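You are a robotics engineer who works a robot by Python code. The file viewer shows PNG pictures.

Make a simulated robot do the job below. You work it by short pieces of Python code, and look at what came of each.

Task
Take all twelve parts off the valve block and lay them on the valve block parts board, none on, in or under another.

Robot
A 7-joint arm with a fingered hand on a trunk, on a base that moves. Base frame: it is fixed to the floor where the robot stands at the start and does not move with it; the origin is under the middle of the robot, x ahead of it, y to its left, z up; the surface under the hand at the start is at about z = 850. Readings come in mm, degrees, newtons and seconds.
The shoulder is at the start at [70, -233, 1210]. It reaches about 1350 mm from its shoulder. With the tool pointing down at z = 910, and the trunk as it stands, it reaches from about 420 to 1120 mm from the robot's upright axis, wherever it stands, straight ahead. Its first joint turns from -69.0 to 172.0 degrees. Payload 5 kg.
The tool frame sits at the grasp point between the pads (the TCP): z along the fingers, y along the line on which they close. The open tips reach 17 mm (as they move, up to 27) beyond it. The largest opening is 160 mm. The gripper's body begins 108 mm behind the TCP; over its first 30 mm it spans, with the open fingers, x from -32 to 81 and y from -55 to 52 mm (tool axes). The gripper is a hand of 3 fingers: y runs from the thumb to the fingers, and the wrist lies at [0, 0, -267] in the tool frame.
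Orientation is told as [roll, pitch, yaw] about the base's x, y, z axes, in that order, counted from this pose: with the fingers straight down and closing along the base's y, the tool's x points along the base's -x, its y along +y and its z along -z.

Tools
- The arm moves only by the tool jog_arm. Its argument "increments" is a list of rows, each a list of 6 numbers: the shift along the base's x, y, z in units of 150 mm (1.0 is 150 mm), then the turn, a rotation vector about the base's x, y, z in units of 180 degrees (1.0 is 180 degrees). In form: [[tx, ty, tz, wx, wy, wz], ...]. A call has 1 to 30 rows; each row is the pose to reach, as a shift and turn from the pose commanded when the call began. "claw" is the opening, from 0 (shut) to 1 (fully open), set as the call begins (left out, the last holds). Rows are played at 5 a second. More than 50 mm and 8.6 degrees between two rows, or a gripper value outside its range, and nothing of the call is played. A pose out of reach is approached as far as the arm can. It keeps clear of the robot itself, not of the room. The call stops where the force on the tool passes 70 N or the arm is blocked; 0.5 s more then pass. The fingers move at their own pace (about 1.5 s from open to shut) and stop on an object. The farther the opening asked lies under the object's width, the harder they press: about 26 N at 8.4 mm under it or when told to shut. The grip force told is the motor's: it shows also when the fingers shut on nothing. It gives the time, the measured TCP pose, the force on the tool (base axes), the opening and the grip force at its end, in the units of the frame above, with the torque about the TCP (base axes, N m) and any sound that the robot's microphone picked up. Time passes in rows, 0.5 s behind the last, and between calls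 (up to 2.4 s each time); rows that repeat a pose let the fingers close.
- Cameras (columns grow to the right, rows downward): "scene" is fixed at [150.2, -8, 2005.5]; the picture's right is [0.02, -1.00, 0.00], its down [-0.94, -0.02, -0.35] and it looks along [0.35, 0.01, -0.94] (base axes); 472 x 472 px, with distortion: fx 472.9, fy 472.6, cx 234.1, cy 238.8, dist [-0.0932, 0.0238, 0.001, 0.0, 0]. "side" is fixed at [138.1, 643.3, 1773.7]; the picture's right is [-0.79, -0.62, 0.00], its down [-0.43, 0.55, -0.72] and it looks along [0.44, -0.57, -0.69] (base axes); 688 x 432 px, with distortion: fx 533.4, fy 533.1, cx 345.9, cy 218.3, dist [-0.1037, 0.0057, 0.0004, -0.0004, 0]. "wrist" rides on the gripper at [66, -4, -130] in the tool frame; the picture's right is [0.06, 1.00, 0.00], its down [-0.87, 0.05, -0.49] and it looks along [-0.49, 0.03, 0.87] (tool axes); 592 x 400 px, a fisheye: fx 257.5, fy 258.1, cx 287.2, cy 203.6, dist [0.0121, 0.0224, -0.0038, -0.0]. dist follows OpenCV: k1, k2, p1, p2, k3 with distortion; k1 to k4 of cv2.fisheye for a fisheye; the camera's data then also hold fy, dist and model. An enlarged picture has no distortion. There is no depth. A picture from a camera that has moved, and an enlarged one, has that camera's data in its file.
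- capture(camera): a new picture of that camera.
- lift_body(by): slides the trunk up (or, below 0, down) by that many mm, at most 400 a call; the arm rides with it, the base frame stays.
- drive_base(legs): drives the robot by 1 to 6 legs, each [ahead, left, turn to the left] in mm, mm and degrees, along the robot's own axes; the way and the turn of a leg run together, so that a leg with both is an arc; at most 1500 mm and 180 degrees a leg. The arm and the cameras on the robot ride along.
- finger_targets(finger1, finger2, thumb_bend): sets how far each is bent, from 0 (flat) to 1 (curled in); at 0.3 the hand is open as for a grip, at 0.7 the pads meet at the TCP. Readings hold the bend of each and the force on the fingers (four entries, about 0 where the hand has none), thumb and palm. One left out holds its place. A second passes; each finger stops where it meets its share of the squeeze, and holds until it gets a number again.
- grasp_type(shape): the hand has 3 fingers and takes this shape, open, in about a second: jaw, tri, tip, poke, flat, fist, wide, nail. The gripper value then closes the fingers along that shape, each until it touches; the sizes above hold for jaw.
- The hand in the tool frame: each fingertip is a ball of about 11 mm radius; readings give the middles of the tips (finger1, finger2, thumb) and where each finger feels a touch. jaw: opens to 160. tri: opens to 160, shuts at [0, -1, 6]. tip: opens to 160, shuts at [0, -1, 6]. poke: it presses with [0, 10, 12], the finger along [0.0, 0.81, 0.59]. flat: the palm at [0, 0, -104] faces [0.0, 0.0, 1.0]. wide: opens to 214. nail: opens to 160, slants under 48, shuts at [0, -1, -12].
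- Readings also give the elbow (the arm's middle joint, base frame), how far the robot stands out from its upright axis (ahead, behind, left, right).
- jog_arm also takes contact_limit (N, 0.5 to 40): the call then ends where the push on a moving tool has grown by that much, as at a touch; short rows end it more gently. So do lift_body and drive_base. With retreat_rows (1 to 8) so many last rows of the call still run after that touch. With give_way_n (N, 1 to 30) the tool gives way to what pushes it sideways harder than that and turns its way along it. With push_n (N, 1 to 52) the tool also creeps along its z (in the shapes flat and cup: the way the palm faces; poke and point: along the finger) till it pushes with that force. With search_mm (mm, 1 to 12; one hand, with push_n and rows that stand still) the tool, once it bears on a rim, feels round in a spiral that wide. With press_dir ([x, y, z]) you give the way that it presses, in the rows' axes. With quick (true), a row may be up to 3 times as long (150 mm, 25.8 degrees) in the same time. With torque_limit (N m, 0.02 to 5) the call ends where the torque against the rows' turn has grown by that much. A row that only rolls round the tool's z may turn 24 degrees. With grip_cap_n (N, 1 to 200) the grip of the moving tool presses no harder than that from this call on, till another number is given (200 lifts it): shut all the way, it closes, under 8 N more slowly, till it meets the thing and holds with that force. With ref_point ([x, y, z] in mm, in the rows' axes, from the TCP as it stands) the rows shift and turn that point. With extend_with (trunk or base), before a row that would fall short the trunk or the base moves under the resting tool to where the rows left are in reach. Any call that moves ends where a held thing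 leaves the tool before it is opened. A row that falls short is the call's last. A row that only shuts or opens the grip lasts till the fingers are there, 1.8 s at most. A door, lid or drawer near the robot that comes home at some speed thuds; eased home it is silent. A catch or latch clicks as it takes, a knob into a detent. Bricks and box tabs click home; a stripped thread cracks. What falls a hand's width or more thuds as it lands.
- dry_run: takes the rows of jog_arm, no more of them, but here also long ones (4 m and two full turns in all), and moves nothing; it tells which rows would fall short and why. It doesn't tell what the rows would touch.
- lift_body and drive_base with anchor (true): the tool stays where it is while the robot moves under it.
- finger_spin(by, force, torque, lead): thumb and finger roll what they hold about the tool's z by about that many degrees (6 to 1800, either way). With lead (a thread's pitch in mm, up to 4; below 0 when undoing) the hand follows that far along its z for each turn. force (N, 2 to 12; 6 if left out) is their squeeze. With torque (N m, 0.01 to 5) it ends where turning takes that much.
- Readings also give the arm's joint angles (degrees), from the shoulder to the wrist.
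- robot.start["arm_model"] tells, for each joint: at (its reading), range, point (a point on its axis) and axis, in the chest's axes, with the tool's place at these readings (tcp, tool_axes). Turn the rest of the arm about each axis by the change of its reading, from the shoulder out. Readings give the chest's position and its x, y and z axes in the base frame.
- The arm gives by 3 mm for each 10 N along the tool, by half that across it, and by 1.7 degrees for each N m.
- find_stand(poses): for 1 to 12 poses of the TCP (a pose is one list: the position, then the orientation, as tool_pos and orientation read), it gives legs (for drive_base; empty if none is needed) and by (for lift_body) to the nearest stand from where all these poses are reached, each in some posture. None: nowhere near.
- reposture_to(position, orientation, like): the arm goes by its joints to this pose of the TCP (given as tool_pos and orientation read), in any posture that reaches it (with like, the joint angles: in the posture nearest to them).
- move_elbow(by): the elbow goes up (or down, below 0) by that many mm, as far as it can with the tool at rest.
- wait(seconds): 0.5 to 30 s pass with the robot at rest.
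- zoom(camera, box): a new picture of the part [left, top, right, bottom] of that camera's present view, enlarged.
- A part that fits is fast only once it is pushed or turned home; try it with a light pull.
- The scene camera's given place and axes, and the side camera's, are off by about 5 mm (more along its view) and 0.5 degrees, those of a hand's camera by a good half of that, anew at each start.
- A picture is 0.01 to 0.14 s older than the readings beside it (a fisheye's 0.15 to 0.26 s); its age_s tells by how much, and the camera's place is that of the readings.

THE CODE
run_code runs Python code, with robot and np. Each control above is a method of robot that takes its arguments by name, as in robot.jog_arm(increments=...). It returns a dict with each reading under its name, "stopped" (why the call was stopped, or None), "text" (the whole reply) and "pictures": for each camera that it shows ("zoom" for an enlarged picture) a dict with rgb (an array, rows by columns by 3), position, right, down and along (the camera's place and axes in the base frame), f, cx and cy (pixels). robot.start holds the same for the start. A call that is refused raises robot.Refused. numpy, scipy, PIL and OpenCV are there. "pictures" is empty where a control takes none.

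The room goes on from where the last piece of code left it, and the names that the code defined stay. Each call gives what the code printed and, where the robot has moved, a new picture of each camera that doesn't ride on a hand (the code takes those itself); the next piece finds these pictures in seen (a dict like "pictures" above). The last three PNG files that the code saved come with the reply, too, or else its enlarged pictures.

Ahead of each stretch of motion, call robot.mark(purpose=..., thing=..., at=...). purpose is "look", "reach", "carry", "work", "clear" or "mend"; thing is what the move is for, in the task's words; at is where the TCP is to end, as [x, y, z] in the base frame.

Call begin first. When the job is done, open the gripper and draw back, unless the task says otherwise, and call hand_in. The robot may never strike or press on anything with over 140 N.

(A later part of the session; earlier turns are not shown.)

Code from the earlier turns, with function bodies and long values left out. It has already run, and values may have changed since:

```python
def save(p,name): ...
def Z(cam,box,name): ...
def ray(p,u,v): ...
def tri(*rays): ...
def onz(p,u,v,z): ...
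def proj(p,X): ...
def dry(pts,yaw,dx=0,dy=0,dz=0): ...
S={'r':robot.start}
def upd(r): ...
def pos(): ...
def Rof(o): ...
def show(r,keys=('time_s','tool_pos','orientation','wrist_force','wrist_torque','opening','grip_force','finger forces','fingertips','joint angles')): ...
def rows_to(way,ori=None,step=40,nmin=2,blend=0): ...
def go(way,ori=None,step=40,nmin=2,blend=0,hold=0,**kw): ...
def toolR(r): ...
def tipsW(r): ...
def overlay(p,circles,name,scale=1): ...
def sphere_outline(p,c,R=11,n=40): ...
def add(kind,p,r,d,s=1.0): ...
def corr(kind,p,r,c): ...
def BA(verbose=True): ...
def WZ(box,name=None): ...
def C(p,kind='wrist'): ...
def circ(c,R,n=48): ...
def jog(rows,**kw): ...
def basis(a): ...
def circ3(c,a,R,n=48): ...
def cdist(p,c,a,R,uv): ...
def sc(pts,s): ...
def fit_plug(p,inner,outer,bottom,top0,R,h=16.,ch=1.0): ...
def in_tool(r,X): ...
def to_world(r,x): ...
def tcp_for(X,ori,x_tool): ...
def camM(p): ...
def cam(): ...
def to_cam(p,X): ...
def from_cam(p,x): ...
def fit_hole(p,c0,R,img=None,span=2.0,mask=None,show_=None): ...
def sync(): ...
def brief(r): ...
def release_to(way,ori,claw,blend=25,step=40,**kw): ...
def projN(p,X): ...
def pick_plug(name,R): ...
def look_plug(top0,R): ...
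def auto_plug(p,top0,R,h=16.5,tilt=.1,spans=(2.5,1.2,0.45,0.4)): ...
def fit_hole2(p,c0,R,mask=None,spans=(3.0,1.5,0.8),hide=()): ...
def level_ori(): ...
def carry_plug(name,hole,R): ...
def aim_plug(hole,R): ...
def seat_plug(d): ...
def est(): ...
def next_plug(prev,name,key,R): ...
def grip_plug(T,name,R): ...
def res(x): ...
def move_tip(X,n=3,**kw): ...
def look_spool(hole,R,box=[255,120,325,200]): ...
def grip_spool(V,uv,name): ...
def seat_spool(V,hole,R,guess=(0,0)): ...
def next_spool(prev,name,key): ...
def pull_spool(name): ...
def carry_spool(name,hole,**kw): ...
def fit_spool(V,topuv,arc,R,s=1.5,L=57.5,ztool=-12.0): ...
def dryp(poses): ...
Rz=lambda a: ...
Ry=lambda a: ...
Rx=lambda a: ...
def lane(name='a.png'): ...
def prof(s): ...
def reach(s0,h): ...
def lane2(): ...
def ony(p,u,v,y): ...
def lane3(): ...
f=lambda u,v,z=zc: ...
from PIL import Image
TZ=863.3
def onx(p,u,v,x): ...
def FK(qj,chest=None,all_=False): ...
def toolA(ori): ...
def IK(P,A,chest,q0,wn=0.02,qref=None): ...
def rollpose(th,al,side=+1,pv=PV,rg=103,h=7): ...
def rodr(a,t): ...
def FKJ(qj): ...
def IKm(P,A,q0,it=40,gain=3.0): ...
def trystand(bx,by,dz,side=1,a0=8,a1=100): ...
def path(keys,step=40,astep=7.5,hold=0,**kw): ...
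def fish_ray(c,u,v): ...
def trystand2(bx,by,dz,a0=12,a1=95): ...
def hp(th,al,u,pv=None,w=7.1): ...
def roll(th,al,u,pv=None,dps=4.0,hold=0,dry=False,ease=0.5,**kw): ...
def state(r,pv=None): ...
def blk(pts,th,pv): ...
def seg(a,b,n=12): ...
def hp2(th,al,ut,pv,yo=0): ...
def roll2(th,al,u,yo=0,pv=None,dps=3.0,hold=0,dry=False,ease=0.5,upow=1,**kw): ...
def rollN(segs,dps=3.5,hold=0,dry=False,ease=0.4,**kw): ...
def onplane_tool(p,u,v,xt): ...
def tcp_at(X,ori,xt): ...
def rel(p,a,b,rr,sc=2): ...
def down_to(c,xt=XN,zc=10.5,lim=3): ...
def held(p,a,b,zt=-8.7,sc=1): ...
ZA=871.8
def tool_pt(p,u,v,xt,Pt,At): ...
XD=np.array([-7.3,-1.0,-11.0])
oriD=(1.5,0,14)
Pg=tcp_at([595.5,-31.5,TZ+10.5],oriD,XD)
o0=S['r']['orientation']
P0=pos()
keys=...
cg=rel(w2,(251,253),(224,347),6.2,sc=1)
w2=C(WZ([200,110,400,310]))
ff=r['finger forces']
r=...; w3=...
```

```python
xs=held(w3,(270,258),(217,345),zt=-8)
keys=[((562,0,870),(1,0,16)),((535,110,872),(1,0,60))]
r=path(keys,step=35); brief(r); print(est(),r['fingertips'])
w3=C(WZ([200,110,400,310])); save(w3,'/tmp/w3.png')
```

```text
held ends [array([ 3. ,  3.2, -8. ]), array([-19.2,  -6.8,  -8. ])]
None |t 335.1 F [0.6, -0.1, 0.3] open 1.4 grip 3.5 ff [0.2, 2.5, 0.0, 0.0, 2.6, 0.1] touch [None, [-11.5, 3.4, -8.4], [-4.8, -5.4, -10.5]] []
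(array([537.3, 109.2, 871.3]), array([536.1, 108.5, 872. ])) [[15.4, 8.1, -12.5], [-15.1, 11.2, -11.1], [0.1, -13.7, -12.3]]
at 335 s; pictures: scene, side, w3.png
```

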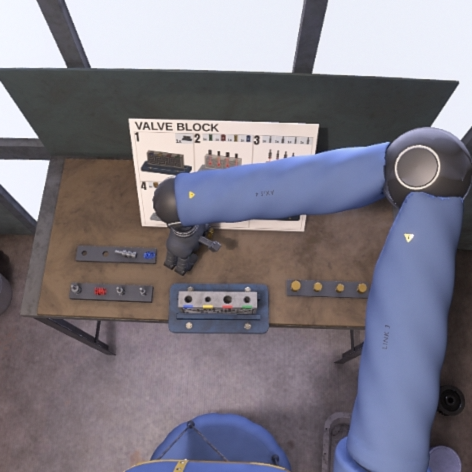

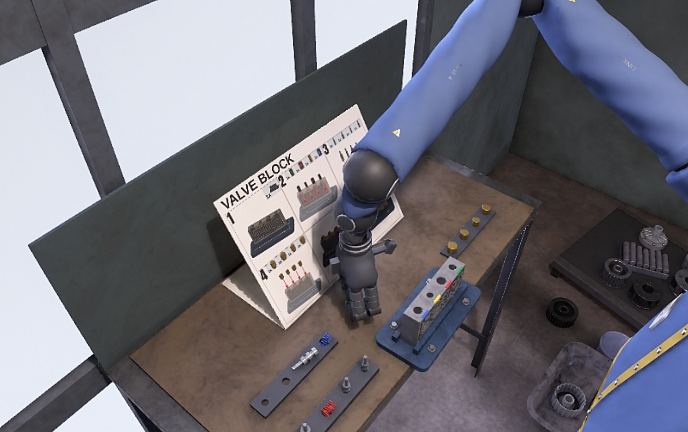

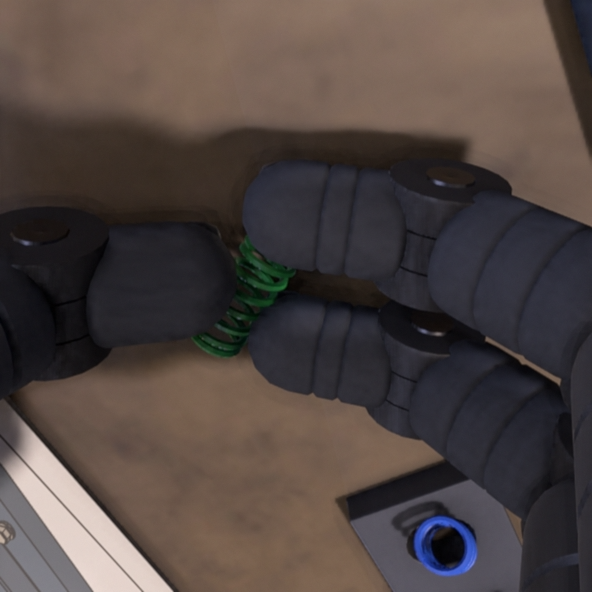

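```python
xs=np.array([-8.1,-1.8,-8.0]); oriP=(1,0,97)
Pp=tcp_at([533.5,333.3,ZA+6.2],oriP,xs); print(Pp)
robot.mark(purpose='carry',thing='green spring',at=[float(v) for v in Pp])
keys=[((537,135,898),(1,0,68)),((535,200,906),(1,0,82)),(Pp+[0,-20,32],oriP),(Pp+[0,0,18],oriP)]
r=path(keys,step=35,hold=1); brief(r); print(est(),r['fingertips'])
w2=C(WZ([200,110,400,310])); Image.fromarray(w2['rgb']).resize((1184,1184),Image.LANCZOS).save('/tmp/w2.png')
```

```text
[532.6 325.  870. ]
None |t 337.8 F [0.6, 0.7, 0.3] open 0.7 grip 2.8 ff [0.0, 2.8, 0.0, 0.0, 2.9, 0.0] touch [None, [-11.0, 3.3, -9.1], [-4.5, -5.9, -10.4]] []
(array([532.3, 325.9, 887.7]), array([533.1, 325.4, 889.7])) [[15.5, 7.6, -11.3], [-15.1, 11.2, -11.1], [0.1, -13.7, -12.3]]
at 338 s; pictures: scene, side, w2.png
```

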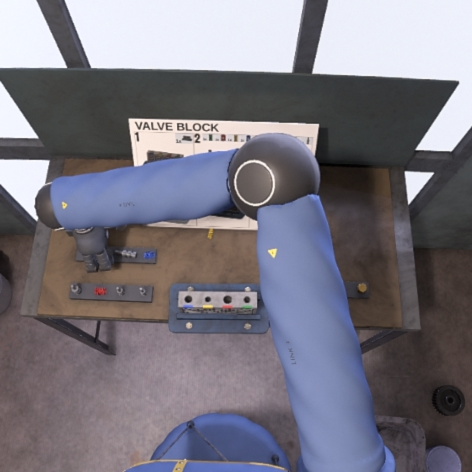

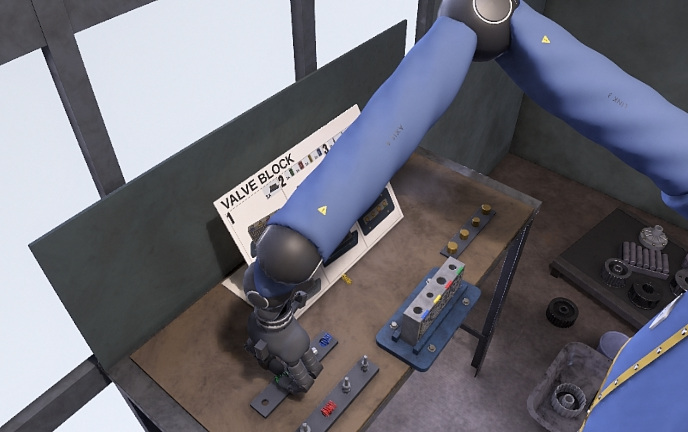

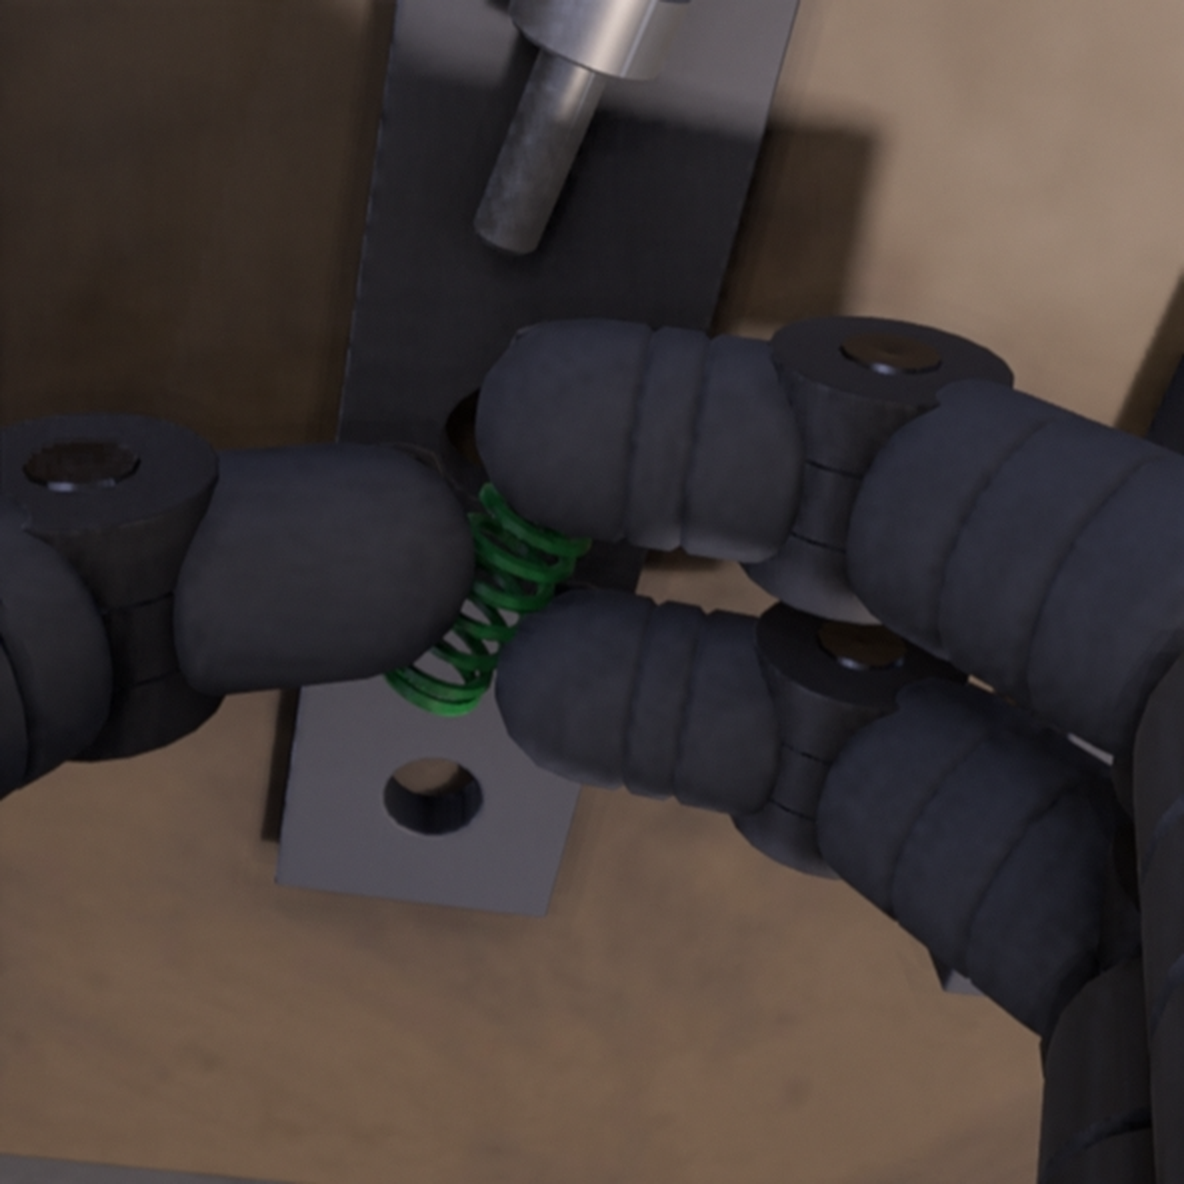

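```python
a1=onz(w2,216.5,398,ZA); rim=onz(w2,222,218,ZA); stem=onz(w2,252.5,120,ZA+6); print(a1,rim,stem)
xs=held(w2,(540,516),(436,686),sc=2,zt=-7.6); A=toolA(S['r']['orientation']); cur=pos()+A@xs
hole=np.array([(a1[0]-0.5+rim[0]-8)/2,a1[1]-55]); ax=A@np.array([-0.91,-0.41,0]); tgt=hole+6.3*ax[:2]
d=np.array([tgt[0],tgt[1],ZA+6.2-2.5])-cur; print(hole,ax,cur,d,'f1 then',tipsW(S['r'])[0]+d)
assert np.abs(d[:2]).max()<6
r=jog([(d[0]*0.7,d[1]*0.7,-4),(d[0],d[1],-10),(d[0],d[1],d[2]+6),(d[0],d[1],d[2]+3),(d[0],d[1],d[2])],contact_limit=2); brief(r); print(est(),tipsW(S['r']))
w3=C(WZ([200,110,400,310])); save(w3,'/tmp/w3.png')
```

```text
[532.9 382.  871.8] [540.1 326.9 871.8] [537.6 300.3 877.8]
held ends [array([ 2.8,  3.3, -7.6]), array([-19. ,  -6.6,  -7.6])]
[532.2 327. ] [0.3 1.  0. ] [533.9 333.5 897.3] [  0.2  -0.5 -21.8] f1 then [527.8 308.5 879.1]
stopped in row 5: the force on the tool changed by as much as was asked; the commanded pose now lies on the row's line, as far along as the tool got |t 339.4 F [-0.1, 0.0, 1.3] open 1.1 grip 3.1 ff [0.1, 3.3, 0.0, 0.1, 4.0, 0.0] touch [None, [-10.9, 3.3, -8.8], [-5.2, -6.0, -9.4]] []
(array([533.5, 325.1, 870.2]), array([533.1, 324.9, 871.6])) [[527.6 308.5 882.8]
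 [520.4 338.5 883. ]
 [547.3 326.5 884.8]]
at 339 s; pictures: scene, side, w3.png
```

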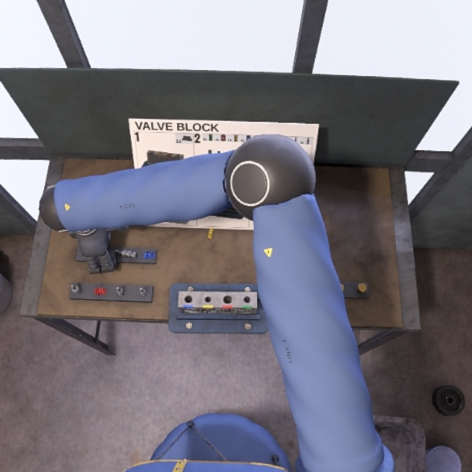

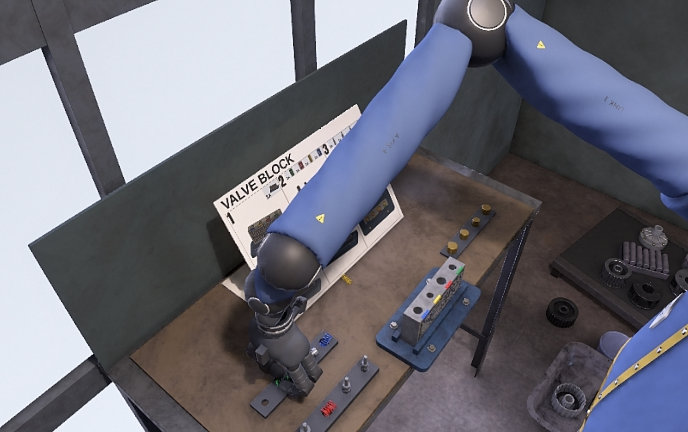

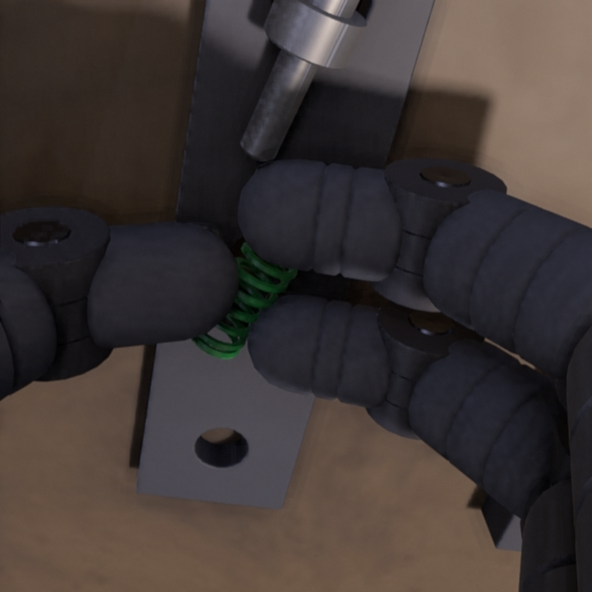

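```python
robot.mark(purpose='clear',thing='green spring',at=[533,325,905])
r=jog([(0,0,0.3)],claw=0.125); brief(r); sync()
w3=C(WZ([200,110,400,310])); save(w3,'/tmp/w3.png')
oriD=(1.0,0,14); Pg=tcp_at([594.5,63.5,TZ+10.5],oriD,XD); print(Pg)
o0=S['r']['orientation']; P0=pos()
keys=[(P0+[0,0,14],o0),(P0+[0,-4,36],o0),((545,190,912),(1,0,60)),(Pg+[-10,16,36],oriD),(Pg+[0,0,22],oriD)]
robot.mark(purpose='reach',thing='yellow spring',at=[float(v) for v in Pg])
r=path(keys,step=36,hold=1); brief(r); print(est(),r['fingertips'],tipsW(S['r']))
w2=C(WZ([200,110,400,310])); Image.fromarray(w2['rgb']).resize((1184,1184),Image.LANCZOS).save('/tmp/w2.png')
p3=C(Z('side',[240,320,350,425],'/tmp/p.png'),'side')
```

```text
None |t 340.8 F [0.8, -0.1, 0.7] open 19.6 grip 0.0 ff [0.0, 0.0, 0.1, 0.1, 0.1, 0.1] touch None []
[587.1  62.9 862.8]
None |t 344.5 F [-0.1, 0.0, 0.1] open 19.7 grip 0.1 ff [0.1, 0.0, 0.0, 0.0, 0.0, 0.1] touch None []
(array([588.5,  62.8, 884.4]), array([587.7,  62.6, 884.9])) [[15.3, 19.9, -12.2], [-15.0, 20.6, -12.4], [0.0, -22.2, -12.9]] [[568.1  78.  897.5]
 [597.2  86.2 897.4]
 [593.3  41.  897.5]]
at 344 s; pictures: scene, side, w3.png, w2.png, p.png
```

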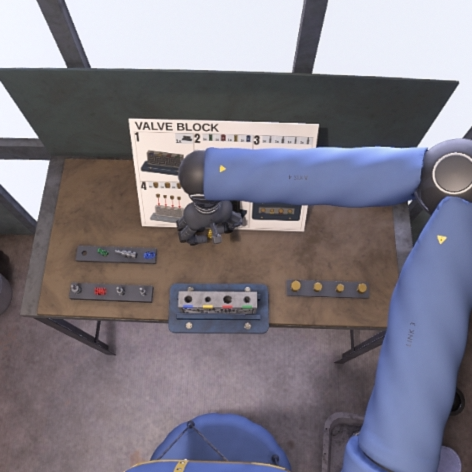

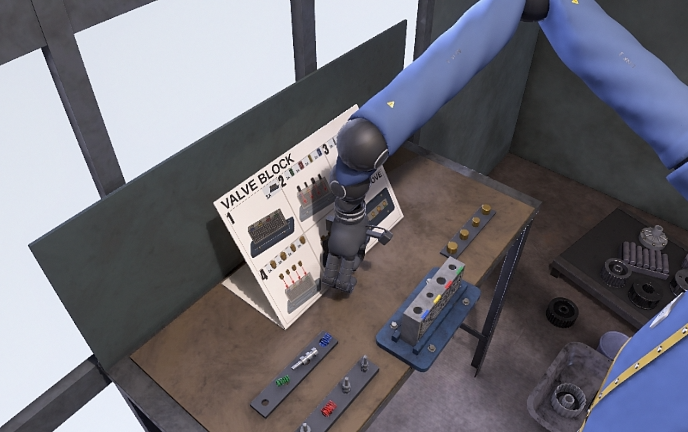

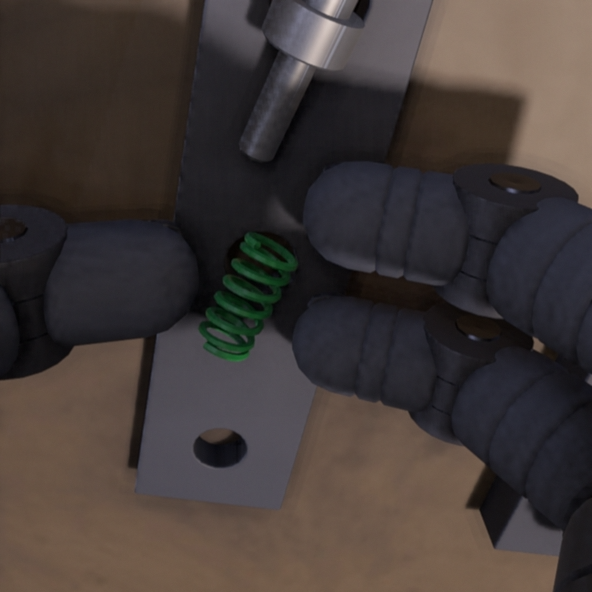

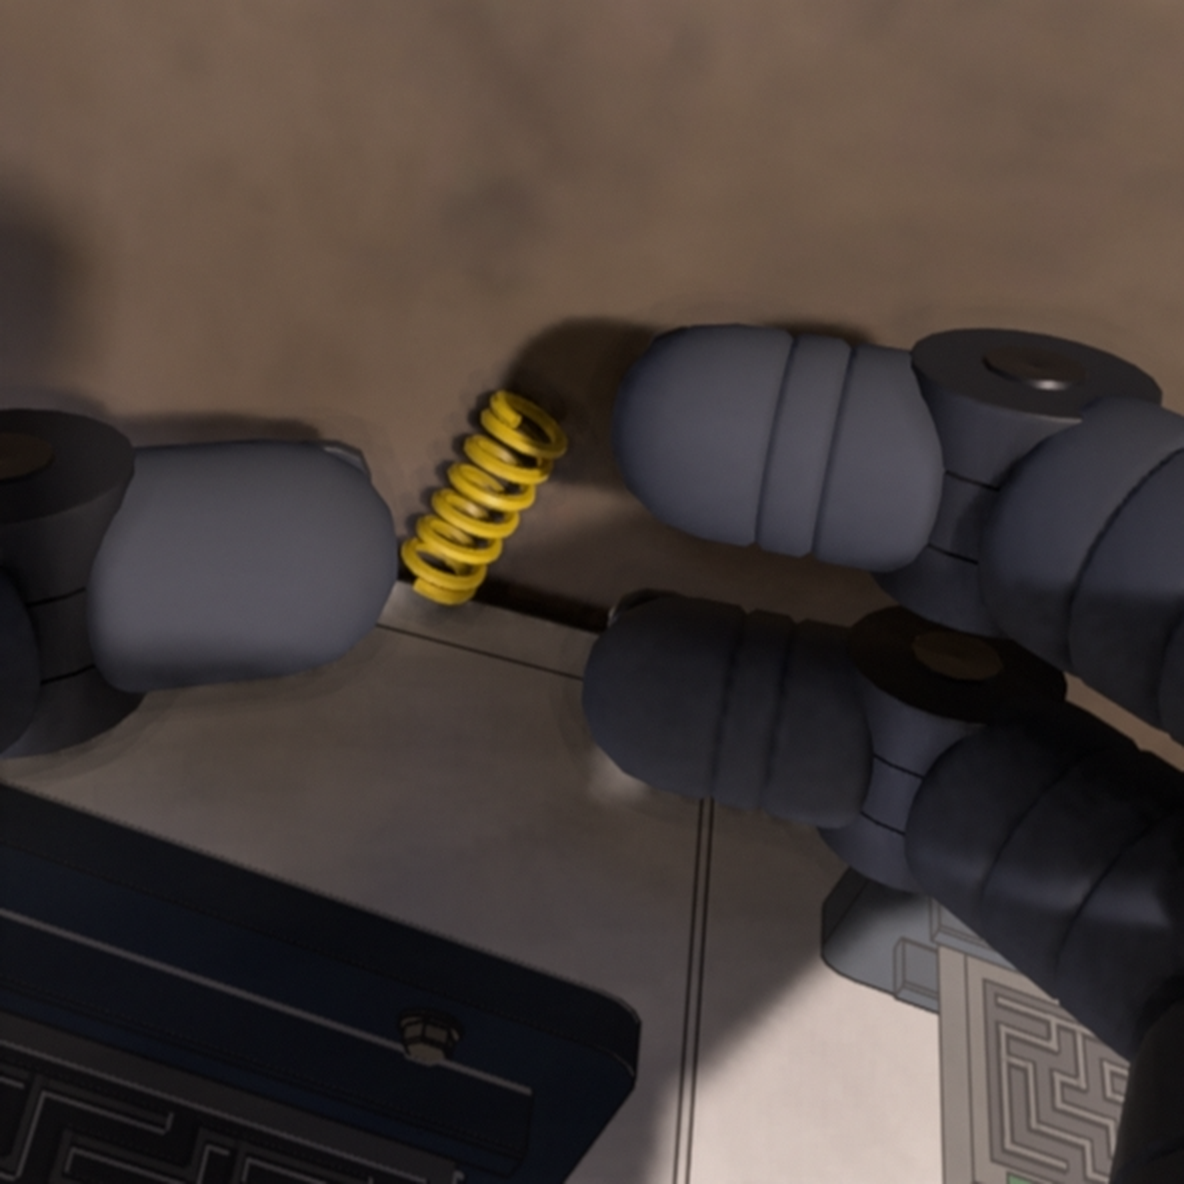

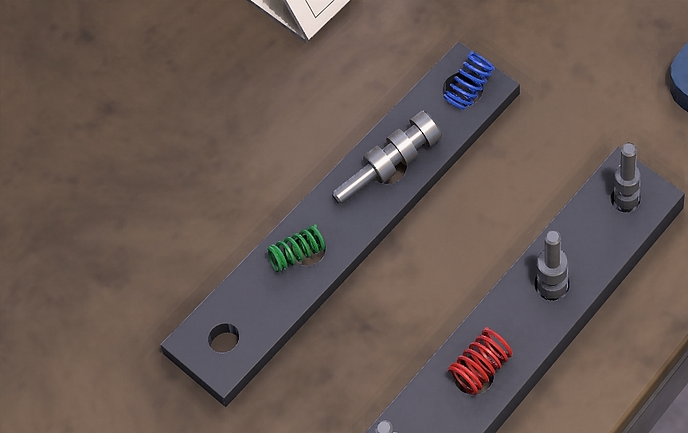

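```python
cy=rel(w2,(527,424),(440,577),5.2)
r=down_to([cy[0]-0.5,cy[1]],xt=XD+[0,-0.7,0])
w2=C(WZ([200,110,400,310])); save(w2,'/tmp/w2.png')
r=jog([(0,0,0)]*4,claw=0.0,grip_cap_n=4,push_n=3); brief(r); print(r['fingertips'],est())
w3=C(WZ([200,110,400,310])); save(w3,'/tmp/w3.png')
ff=r['finger forces']
if ff[4]>1.0:
    robot.mark(purpose='carry',thing='yellow spring',at=[533,376,870])
    r=jog([(-0.5,0,2),(-2,0,4.5),(-4,0,6.5)]); brief(r); print(r['fingertips'],est())
    w4=C(WZ([200,110,400,310])); save(w4,'/tmp/w4.png')
```

```text
ends [584.8  64.5 868.5] [607.9  60.6 868.5] len 23.4 ang -9.6
move [  0.5  -0.1 -24.5]
stopped in row 6: the force on the tool changed by as much as was asked; the commanded pose now lies on the row's line, as far along as the tool got |t 346.4 F [-0.4, -0.4, 2.5] open 19.8 grip 0.1 ff [0.0, 0.1, 0.0, 0.0, 2.0, 0.0] touch [None, None, [-0.1, -22.2, -1.9]] []
(array([588. ,  61. , 860.5]), array([587.6,  62.2, 862.5])) [[567.9  77.5 874.9]
 [597.1  85.7 875. ]
 [593.2  41.  875.8]]
None |t 348.4 F [0.0, -0.3, 3.4] open 0.1 grip 4.1 ff [0.2, 4.3, 0.0, 0.1, 3.6, 0.1] touch [None, [-13.9, 5.7, -6.1], [-4.1, -5.8, -7.0]] []
[[15.1, 5.8, -13.8], [-15.7, 10.4, -11.8], [-0.1, -13.2, -14.2]] (array([588. ,  61.4, 860.6]), array([588. ,  62.7, 861.6]))
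None |t 349.3 F [0.0, 0.1, 0.4] open 0.1 grip 4.6 ff [0.1, 2.3, 0.1, 0.0, 2.7, 0.0] touch [None, [-10.5, 2.5, -6.0], [-6.9, -4.3, -6.0]] []
[[15.1, 5.8, -13.8], [-15.5, 10.9, -11.4], [0.6, -12.2, -12.5]] (array([584.5,  62.1, 866.3]), array([584.2,  61.1, 867.5]))
at 349 s; pictures: scene, side, w2.png, w3.png, w4.png
```

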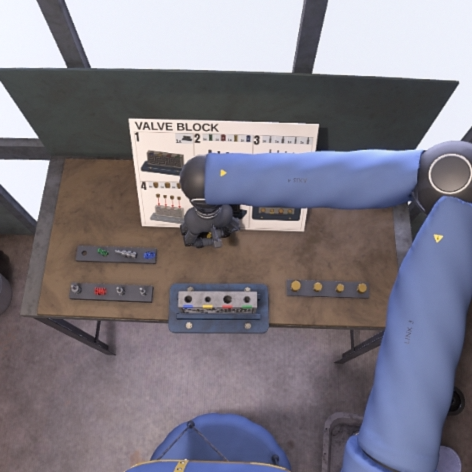

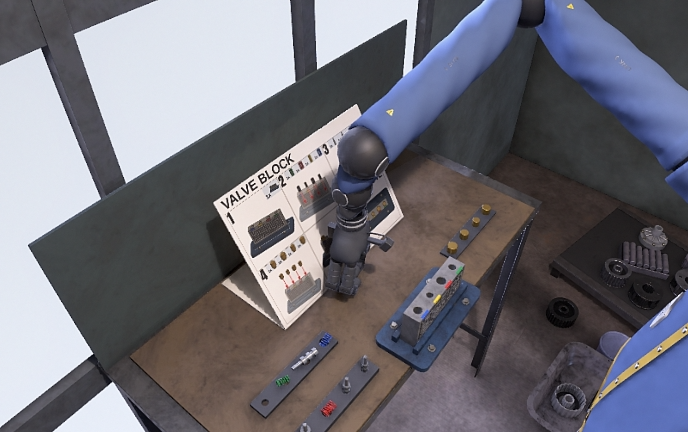

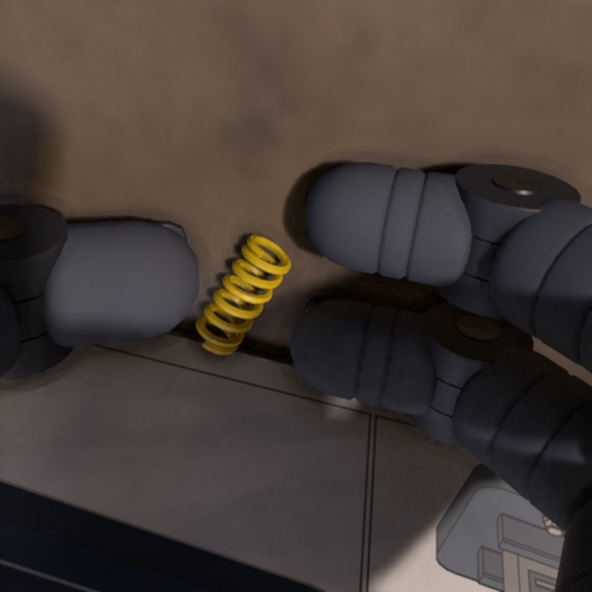

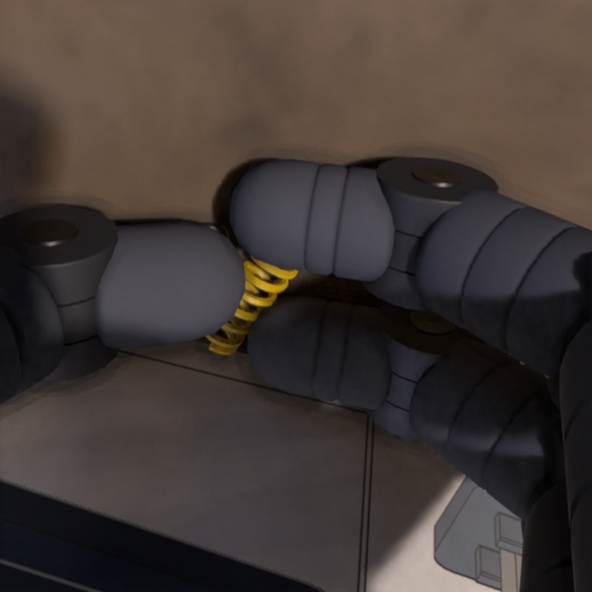

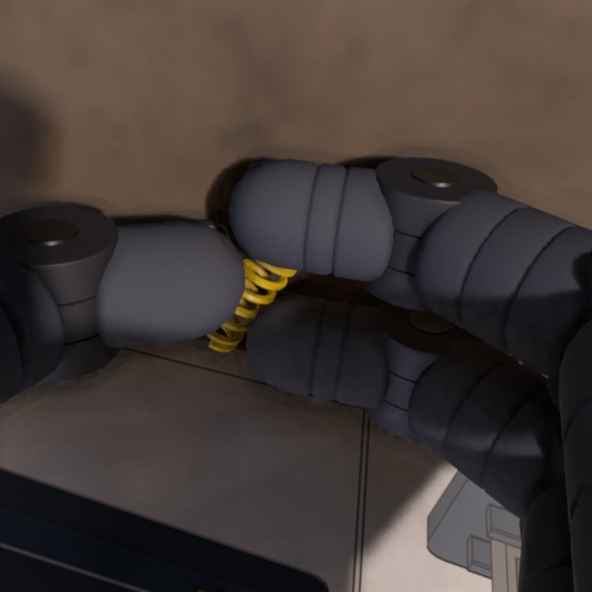

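```python
keys=[((565,80,867.5),(1,0,18)),((540,125,868),(1,0,55))]
r=path(keys,step=30); brief(r); print(est(),r['fingertips'])
w3=C(WZ([200,110,400,310])); save(w3,'/tmp/w3.png')
w5=C(WZ([255,175,315,245])); save(w5,'/tmp/w5.png')
```

```text
None |t 351.1 F [0.4, -0.2, -0.3] open 0.1 grip 3.9 ff [0.0, 2.5, 0.0, 0.1, 2.7, 0.0] touch [None, [-10.4, 2.7, -6.1], [-6.1, -5.6, -6.2]] []
(array([540.7, 124.9, 868.4]), array([540.6, 125.5, 868.5])) [[15.1, 5.8, -13.8], [-15.5, 10.9, -11.4], [0.6, -12.2, -12.5]]
at 351 s; pictures: scene, side, w3.png, w5.png
```

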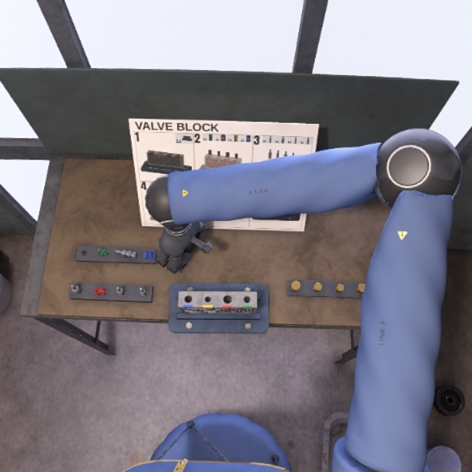

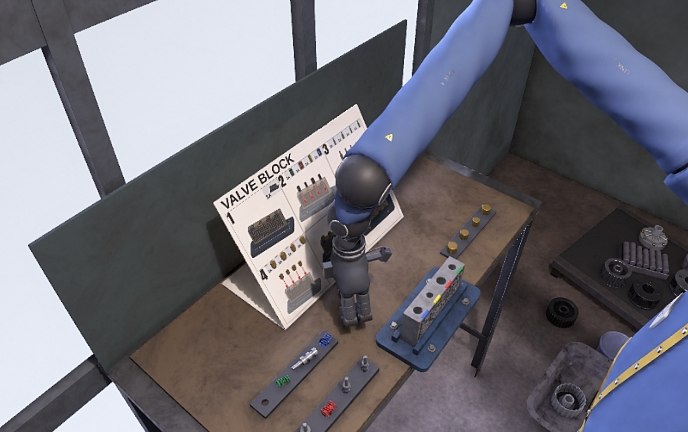

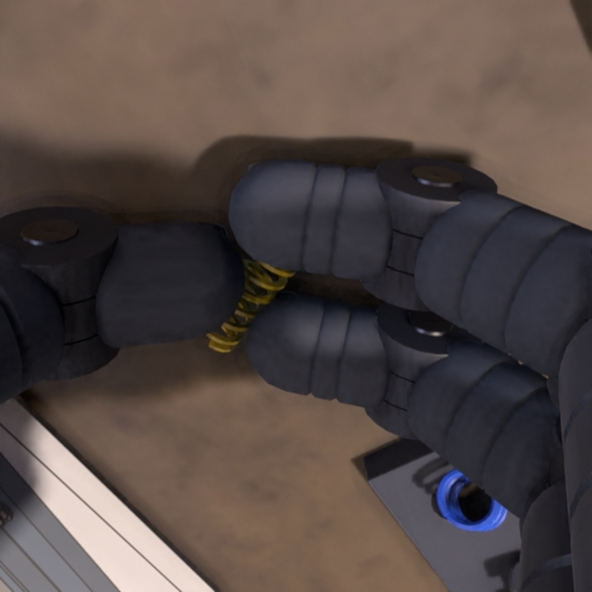

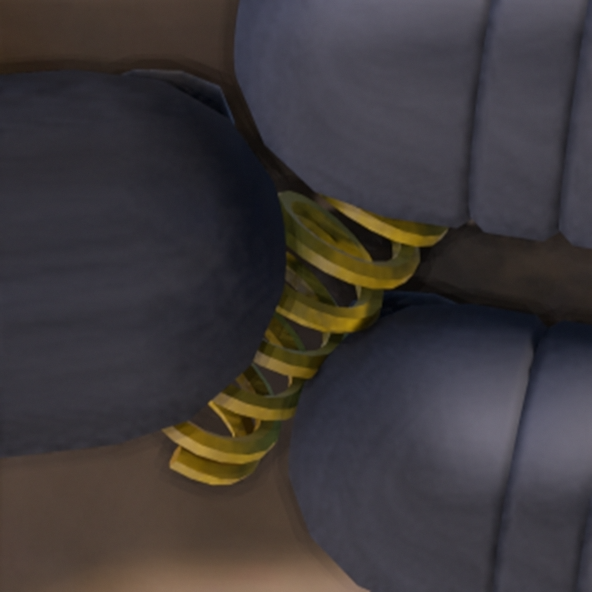

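```python
xs=held(w3,(272,256),(218,340),zt=-6); oriP=(1,0,100)
Pp=tcp_at([533.3,384.5,ZA+5.2],oriP,xs); print(Pp)
robot.mark(purpose='carry',thing='yellow spring',at=[float(v) for v in Pp])
keys=[((540,140,898),(1,0,62)),((537,205,906),(1,0,78)),(Pp+[0,-22,31],oriP),(Pp+[0,0,18],oriP)]
r=path(keys,step=33,hold=1); brief(r); print(est(),r['fingertips'])
w2=C(WZ([200,110,400,310])); Image.fromarray(w2['rgb']).resize((1184,1184),Image.LANCZOS).save('/tmp/w2.png')
```

```text
held ends [array([ 2.4,  3.7, -6. ]), array([-19.3,  -6.7,  -6. ])]
[533.2 375.9 871. ]
None |t 353.8 F [-0.6, 0.5, 0.8] open 0.1 grip 3.7 ff [0.1, 2.4, 0.0, 0.0, 2.8, 0.1] touch [None, [-11.5, 3.4, -6.1], [-6.2, -5.1, -4.5]] []
(array([534.2, 377.6, 887.9]), array([533.6, 376.5, 887.7])) [[15.1, 5.8, -13.8], [-15.5, 10.9, -11.4], [0.6, -12.2, -12.5]]
at 354 s; pictures: scene, side, w2.png
```

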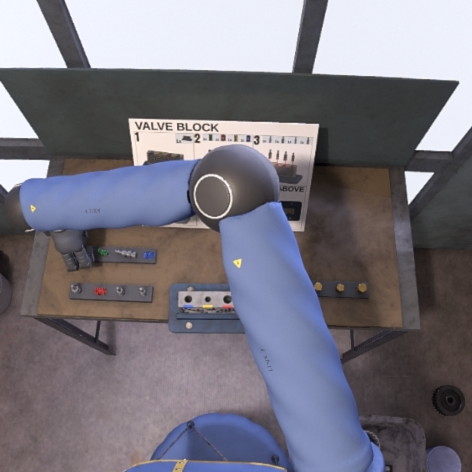

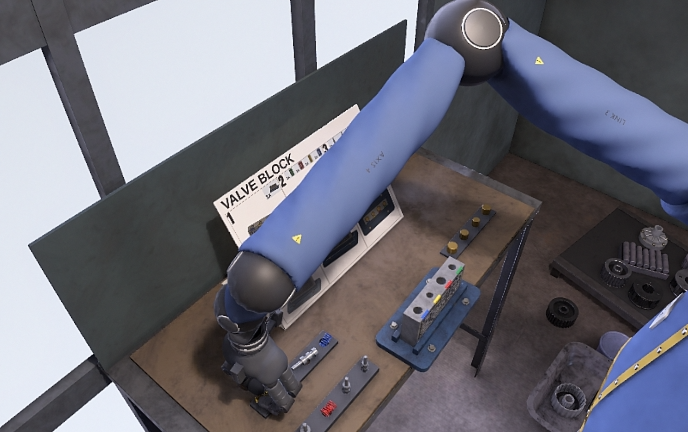

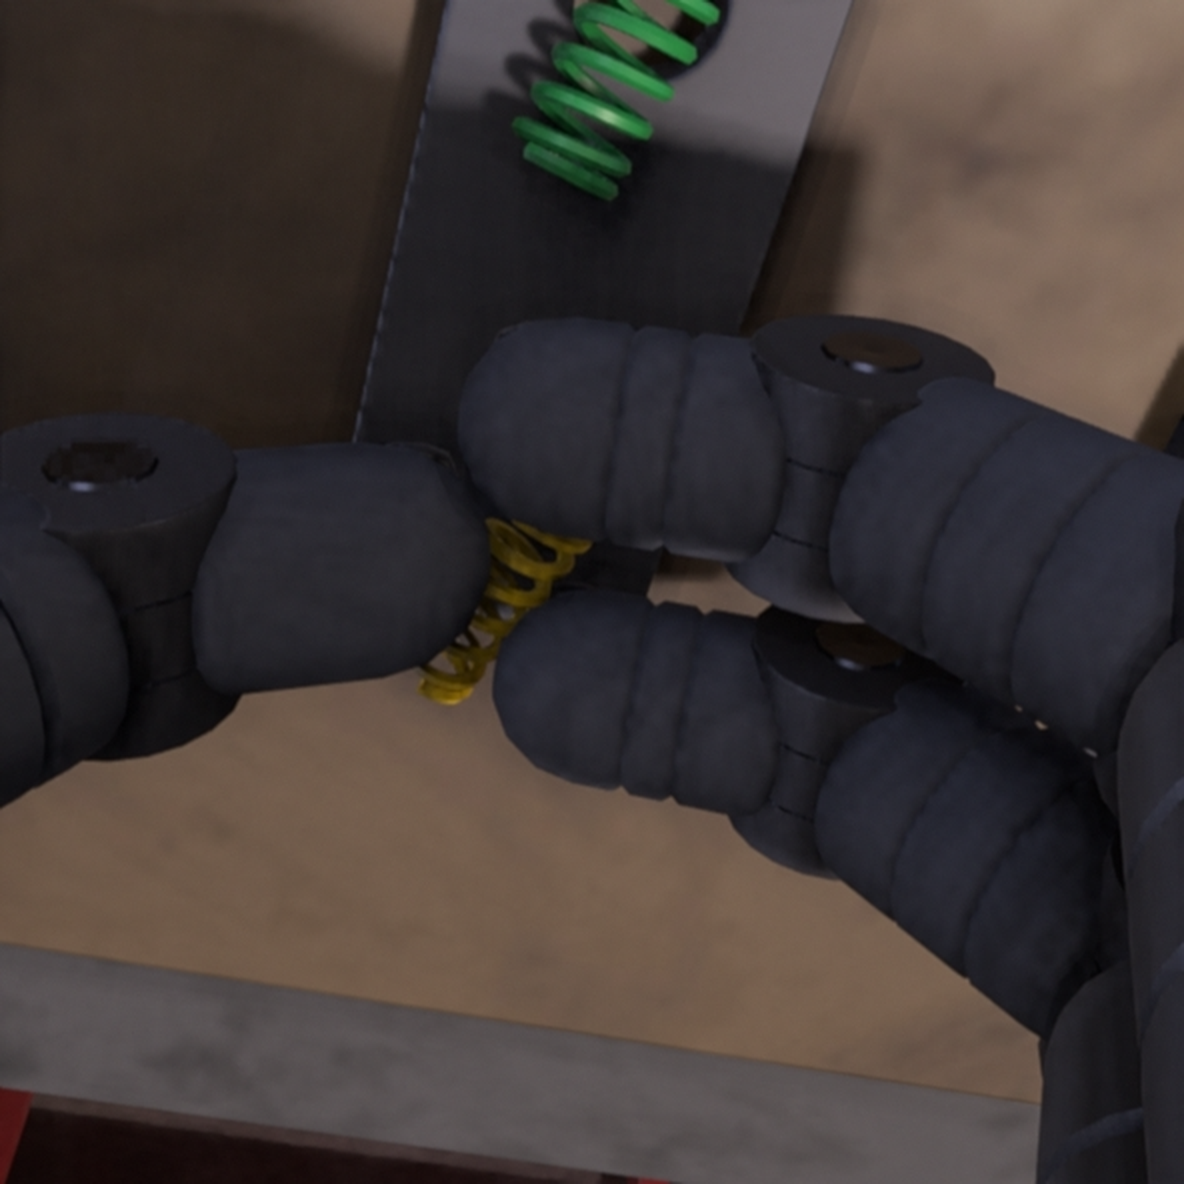

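```python
e=[onz(w2,u/2,v/2,ZA) for u,v in ((400,220),(357,435),(790,200),(652,585))]; ge=onz(w2,285,86,ZA+6.2); print(e,ge)
A=toolA(S['r']['orientation']); cur=pos()+A@xs; xc=(e[1][0]+e[3][0])/2
d=np.array([xc+0.6,384.3,ZA+5.2-2.5])-cur; print(cur,d,'f1 then',tipsW(S['r'])[0]+d)
assert np.abs(d[:2]).max()<6
r=jog([(d[0]*0.7,d[1]*0.7,-4),(d[0],d[1],-10),(d[0],d[1],d[2]+6),(d[0],d[1],d[2]+3),(d[0],d[1],d[2])],contact_limit=1.5); brief(r); print(est(),tipsW(S['r']))
w3=C(WZ([200,110,400,310])); save(w3,'/tmp/w3.png')
```

```text
[array([550.7, 353.3, 871.8]), array([550.6, 379.5, 871.8]), array([510.1, 341.5, 871.8]), array([510.8, 391.5, 871.8])] [534.8 342.7 878. ]
[533.7 385.1 893.7] [ -2.4  -0.8 -19.2] f1 then [528.4 359.9 882.5]
stopped in row 5: the force on the tool changed by as much as was asked; the commanded pose now lies on the row's line, as far along as the tool got |t 355.5 F [0.2, -0.4, 0.3] open 0.1 grip 4.2 ff [0.1, 2.7, 0.1, 0.0, 3.6, 0.1] touch [None, [-11.3, 3.3, -6.0], [-5.7, -4.5, -6.9]] []
(array([532.1, 376.5, 870. ]), array([530. , 376.8, 871.9])) [[527.1 361.  885.8]
 [517.2 389.2 883. ]
 [542.3 378.4 884.1]]
at 356 s; pictures: scene, side, w3.png
```

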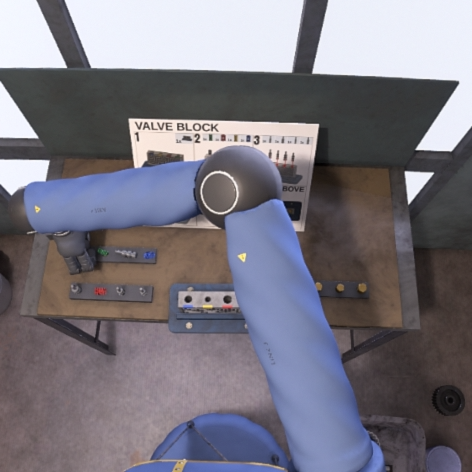

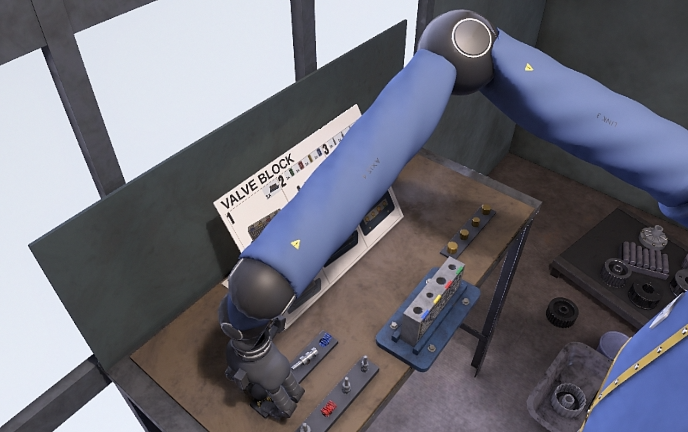

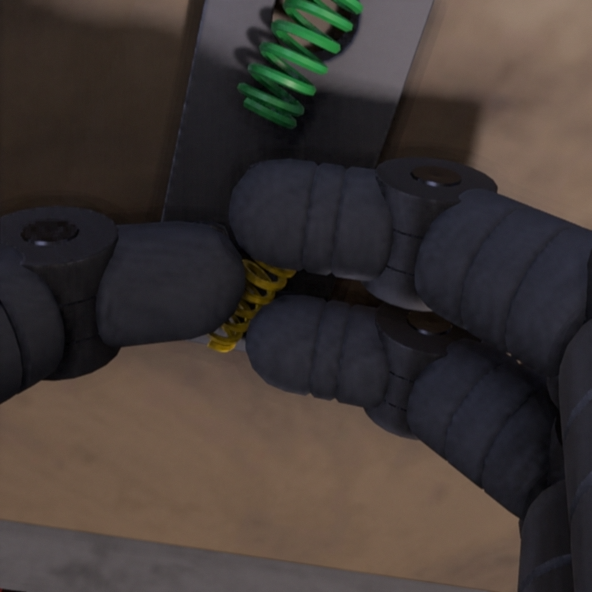

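```python
robot.mark(purpose='clear',thing='yellow spring',at=[531,377,910])
r=jog([(0,0,0)],claw=0.11); brief(r); sync()
w3=C(WZ([220,140,350,270])); save(w3,'/tmp/w3.png')
```

```text
None |t 356.7 F [-0.3, -0.1, 0.1] open 15.6 grip 0.1 ff [0.0, 0.1, 0.1, 0.0, 0.0, 0.0] touch None []
at 357 s; pictures: scene, side, w3.png
```

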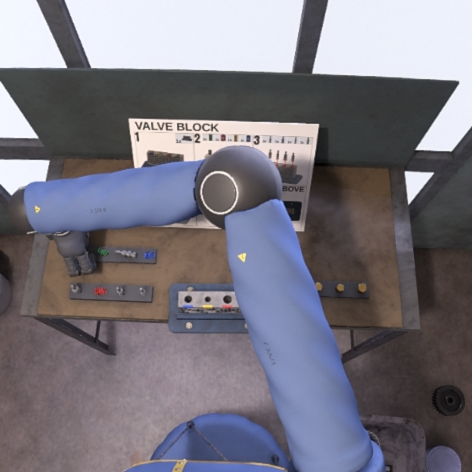

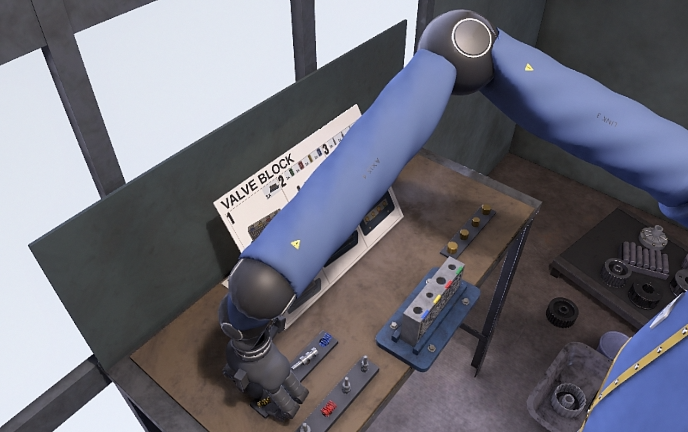

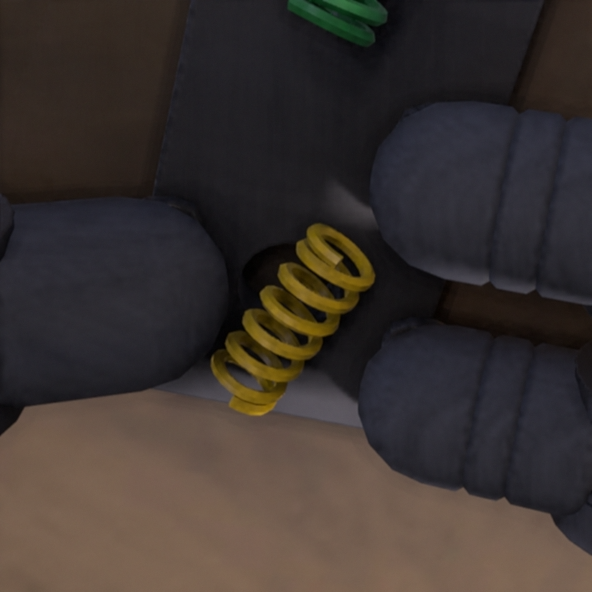

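```python
o0=S['r']['orientation']; P0=pos()
keys=[(P0+[0,0,14],o0),(P0+[0,-3,45],o0),((490,260,975),(0,0,95)),((405,60,1012),(0,0,90)),((399,31,1010),(0,0,90))]
robot.mark(purpose='reach',thing='valve block (to slide it back)',at=[399,31,914])
r=path(keys,step=42,hold=0); brief(r)
r=upd(robot.grasp_type(shape='jaw')); brief(r); print(est())
w1=C(WZ([150,0,430,280]));save(w1,'/tmp/w1.png')
p3=C(Z('side',[240,320,390,432],'/tmp/p.png'),'side')
```

```text
None |t 359.7 F [-0.6, 0.5, -0.7] open 15.9 grip 0.1 ff [0.1, 0.1, 0.1, 0.0, 0.0, 0.1] touch None []
None |t 360.6 F [-0.3, -0.2, 0.3] open 159.8 grip 0.1 ff [0.1, 0.0, 0.0, 0.1, 0.0, 0.1] touch None []
(array([ 401.3,   29.7, 1009.9]), array([ 398.6,   29. , 1011. ]))
at 361 s; pictures: scene, side, w1.png, p.png
```

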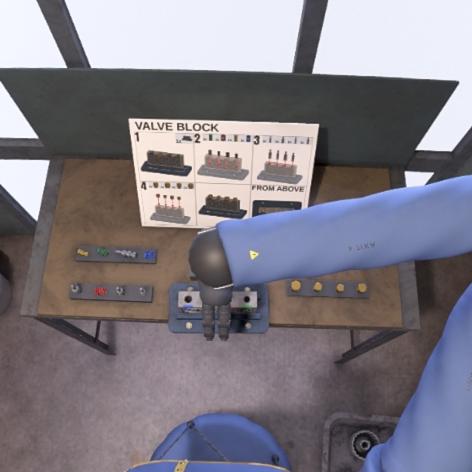

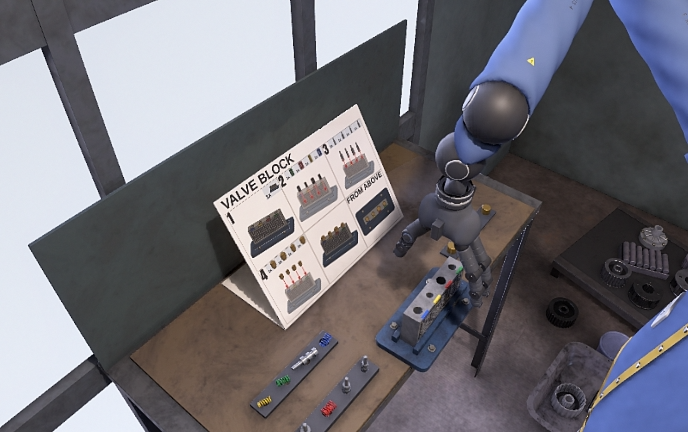

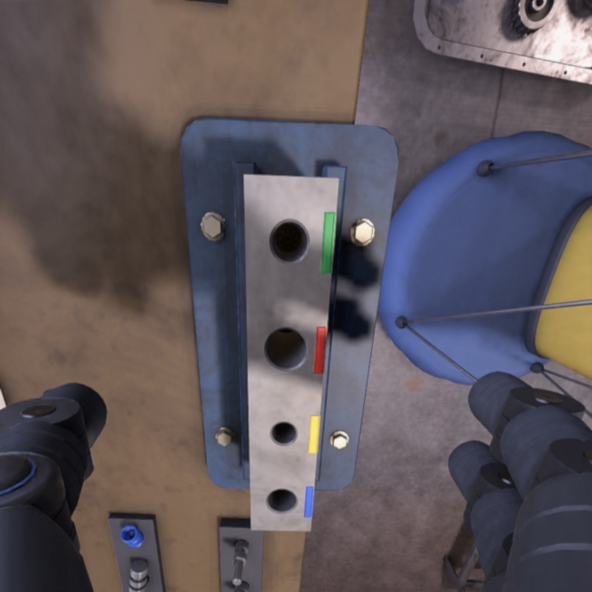

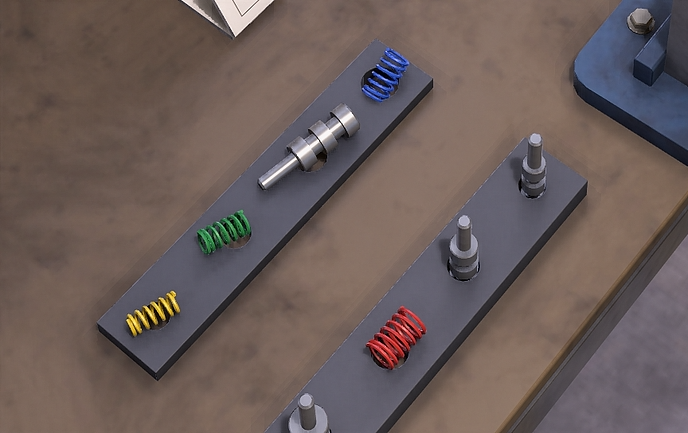

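```python
cs=np.array([onz(w1,*u,963.2) for u in ((244,174),(338,178),(251,530),(311,531))]); cB=cs.mean(0); print(cs,cB)
r=go([(cB[0],cB[1],921)],ori=(0,0,90),step=22,claw=0.42); brief(r); print(est(),r['fingertips'])
r=jog([(0,0,0)]*4,claw=0.0,grip_cap_n=200); brief(r); print(est(),r['fingertips'])
```

```text
[[419.8 -55.7 963.2]
 [384.1 -56.7 963.2]
 [415.1 121.3 963.2]
 [378.7 120.2 963.2]] [399.4  32.3 963.2]
None |t 363.0 F [-0.1, 0.4, 0.1] open 67.0 grip 0.1 ff [0.0, 0.1, 0.0, 0.0, 0.1, 0.0] touch None []
(array([400.1,  34.3, 919.8]), array([398.6,  33.8, 920.4])) [[15.8, 43.5, 6.3], [-14.7, 42.9, 5.9], [-0.5, -46.0, 5.3]]
None |t 365.9 F [0.8, 1.0, 0.1] open 31.6 grip 26.2 ff [11.5, 11.4, 0.1, 0.1, 23.1, 0.0] touch [[15.0, 17.0, 5.9], [-15.6, 18.0, 5.9], [0.6, -18.5, 4.3]] []
(array([400.4,  34.2, 919.3]), array([400.9,  32.3, 919.5])) [[15.1, 24.9, 6.2], [-14.3, 25.5, 6.1], [0.0, -27.6, 3.8]]
at 366 s; pictures: scene, side
```

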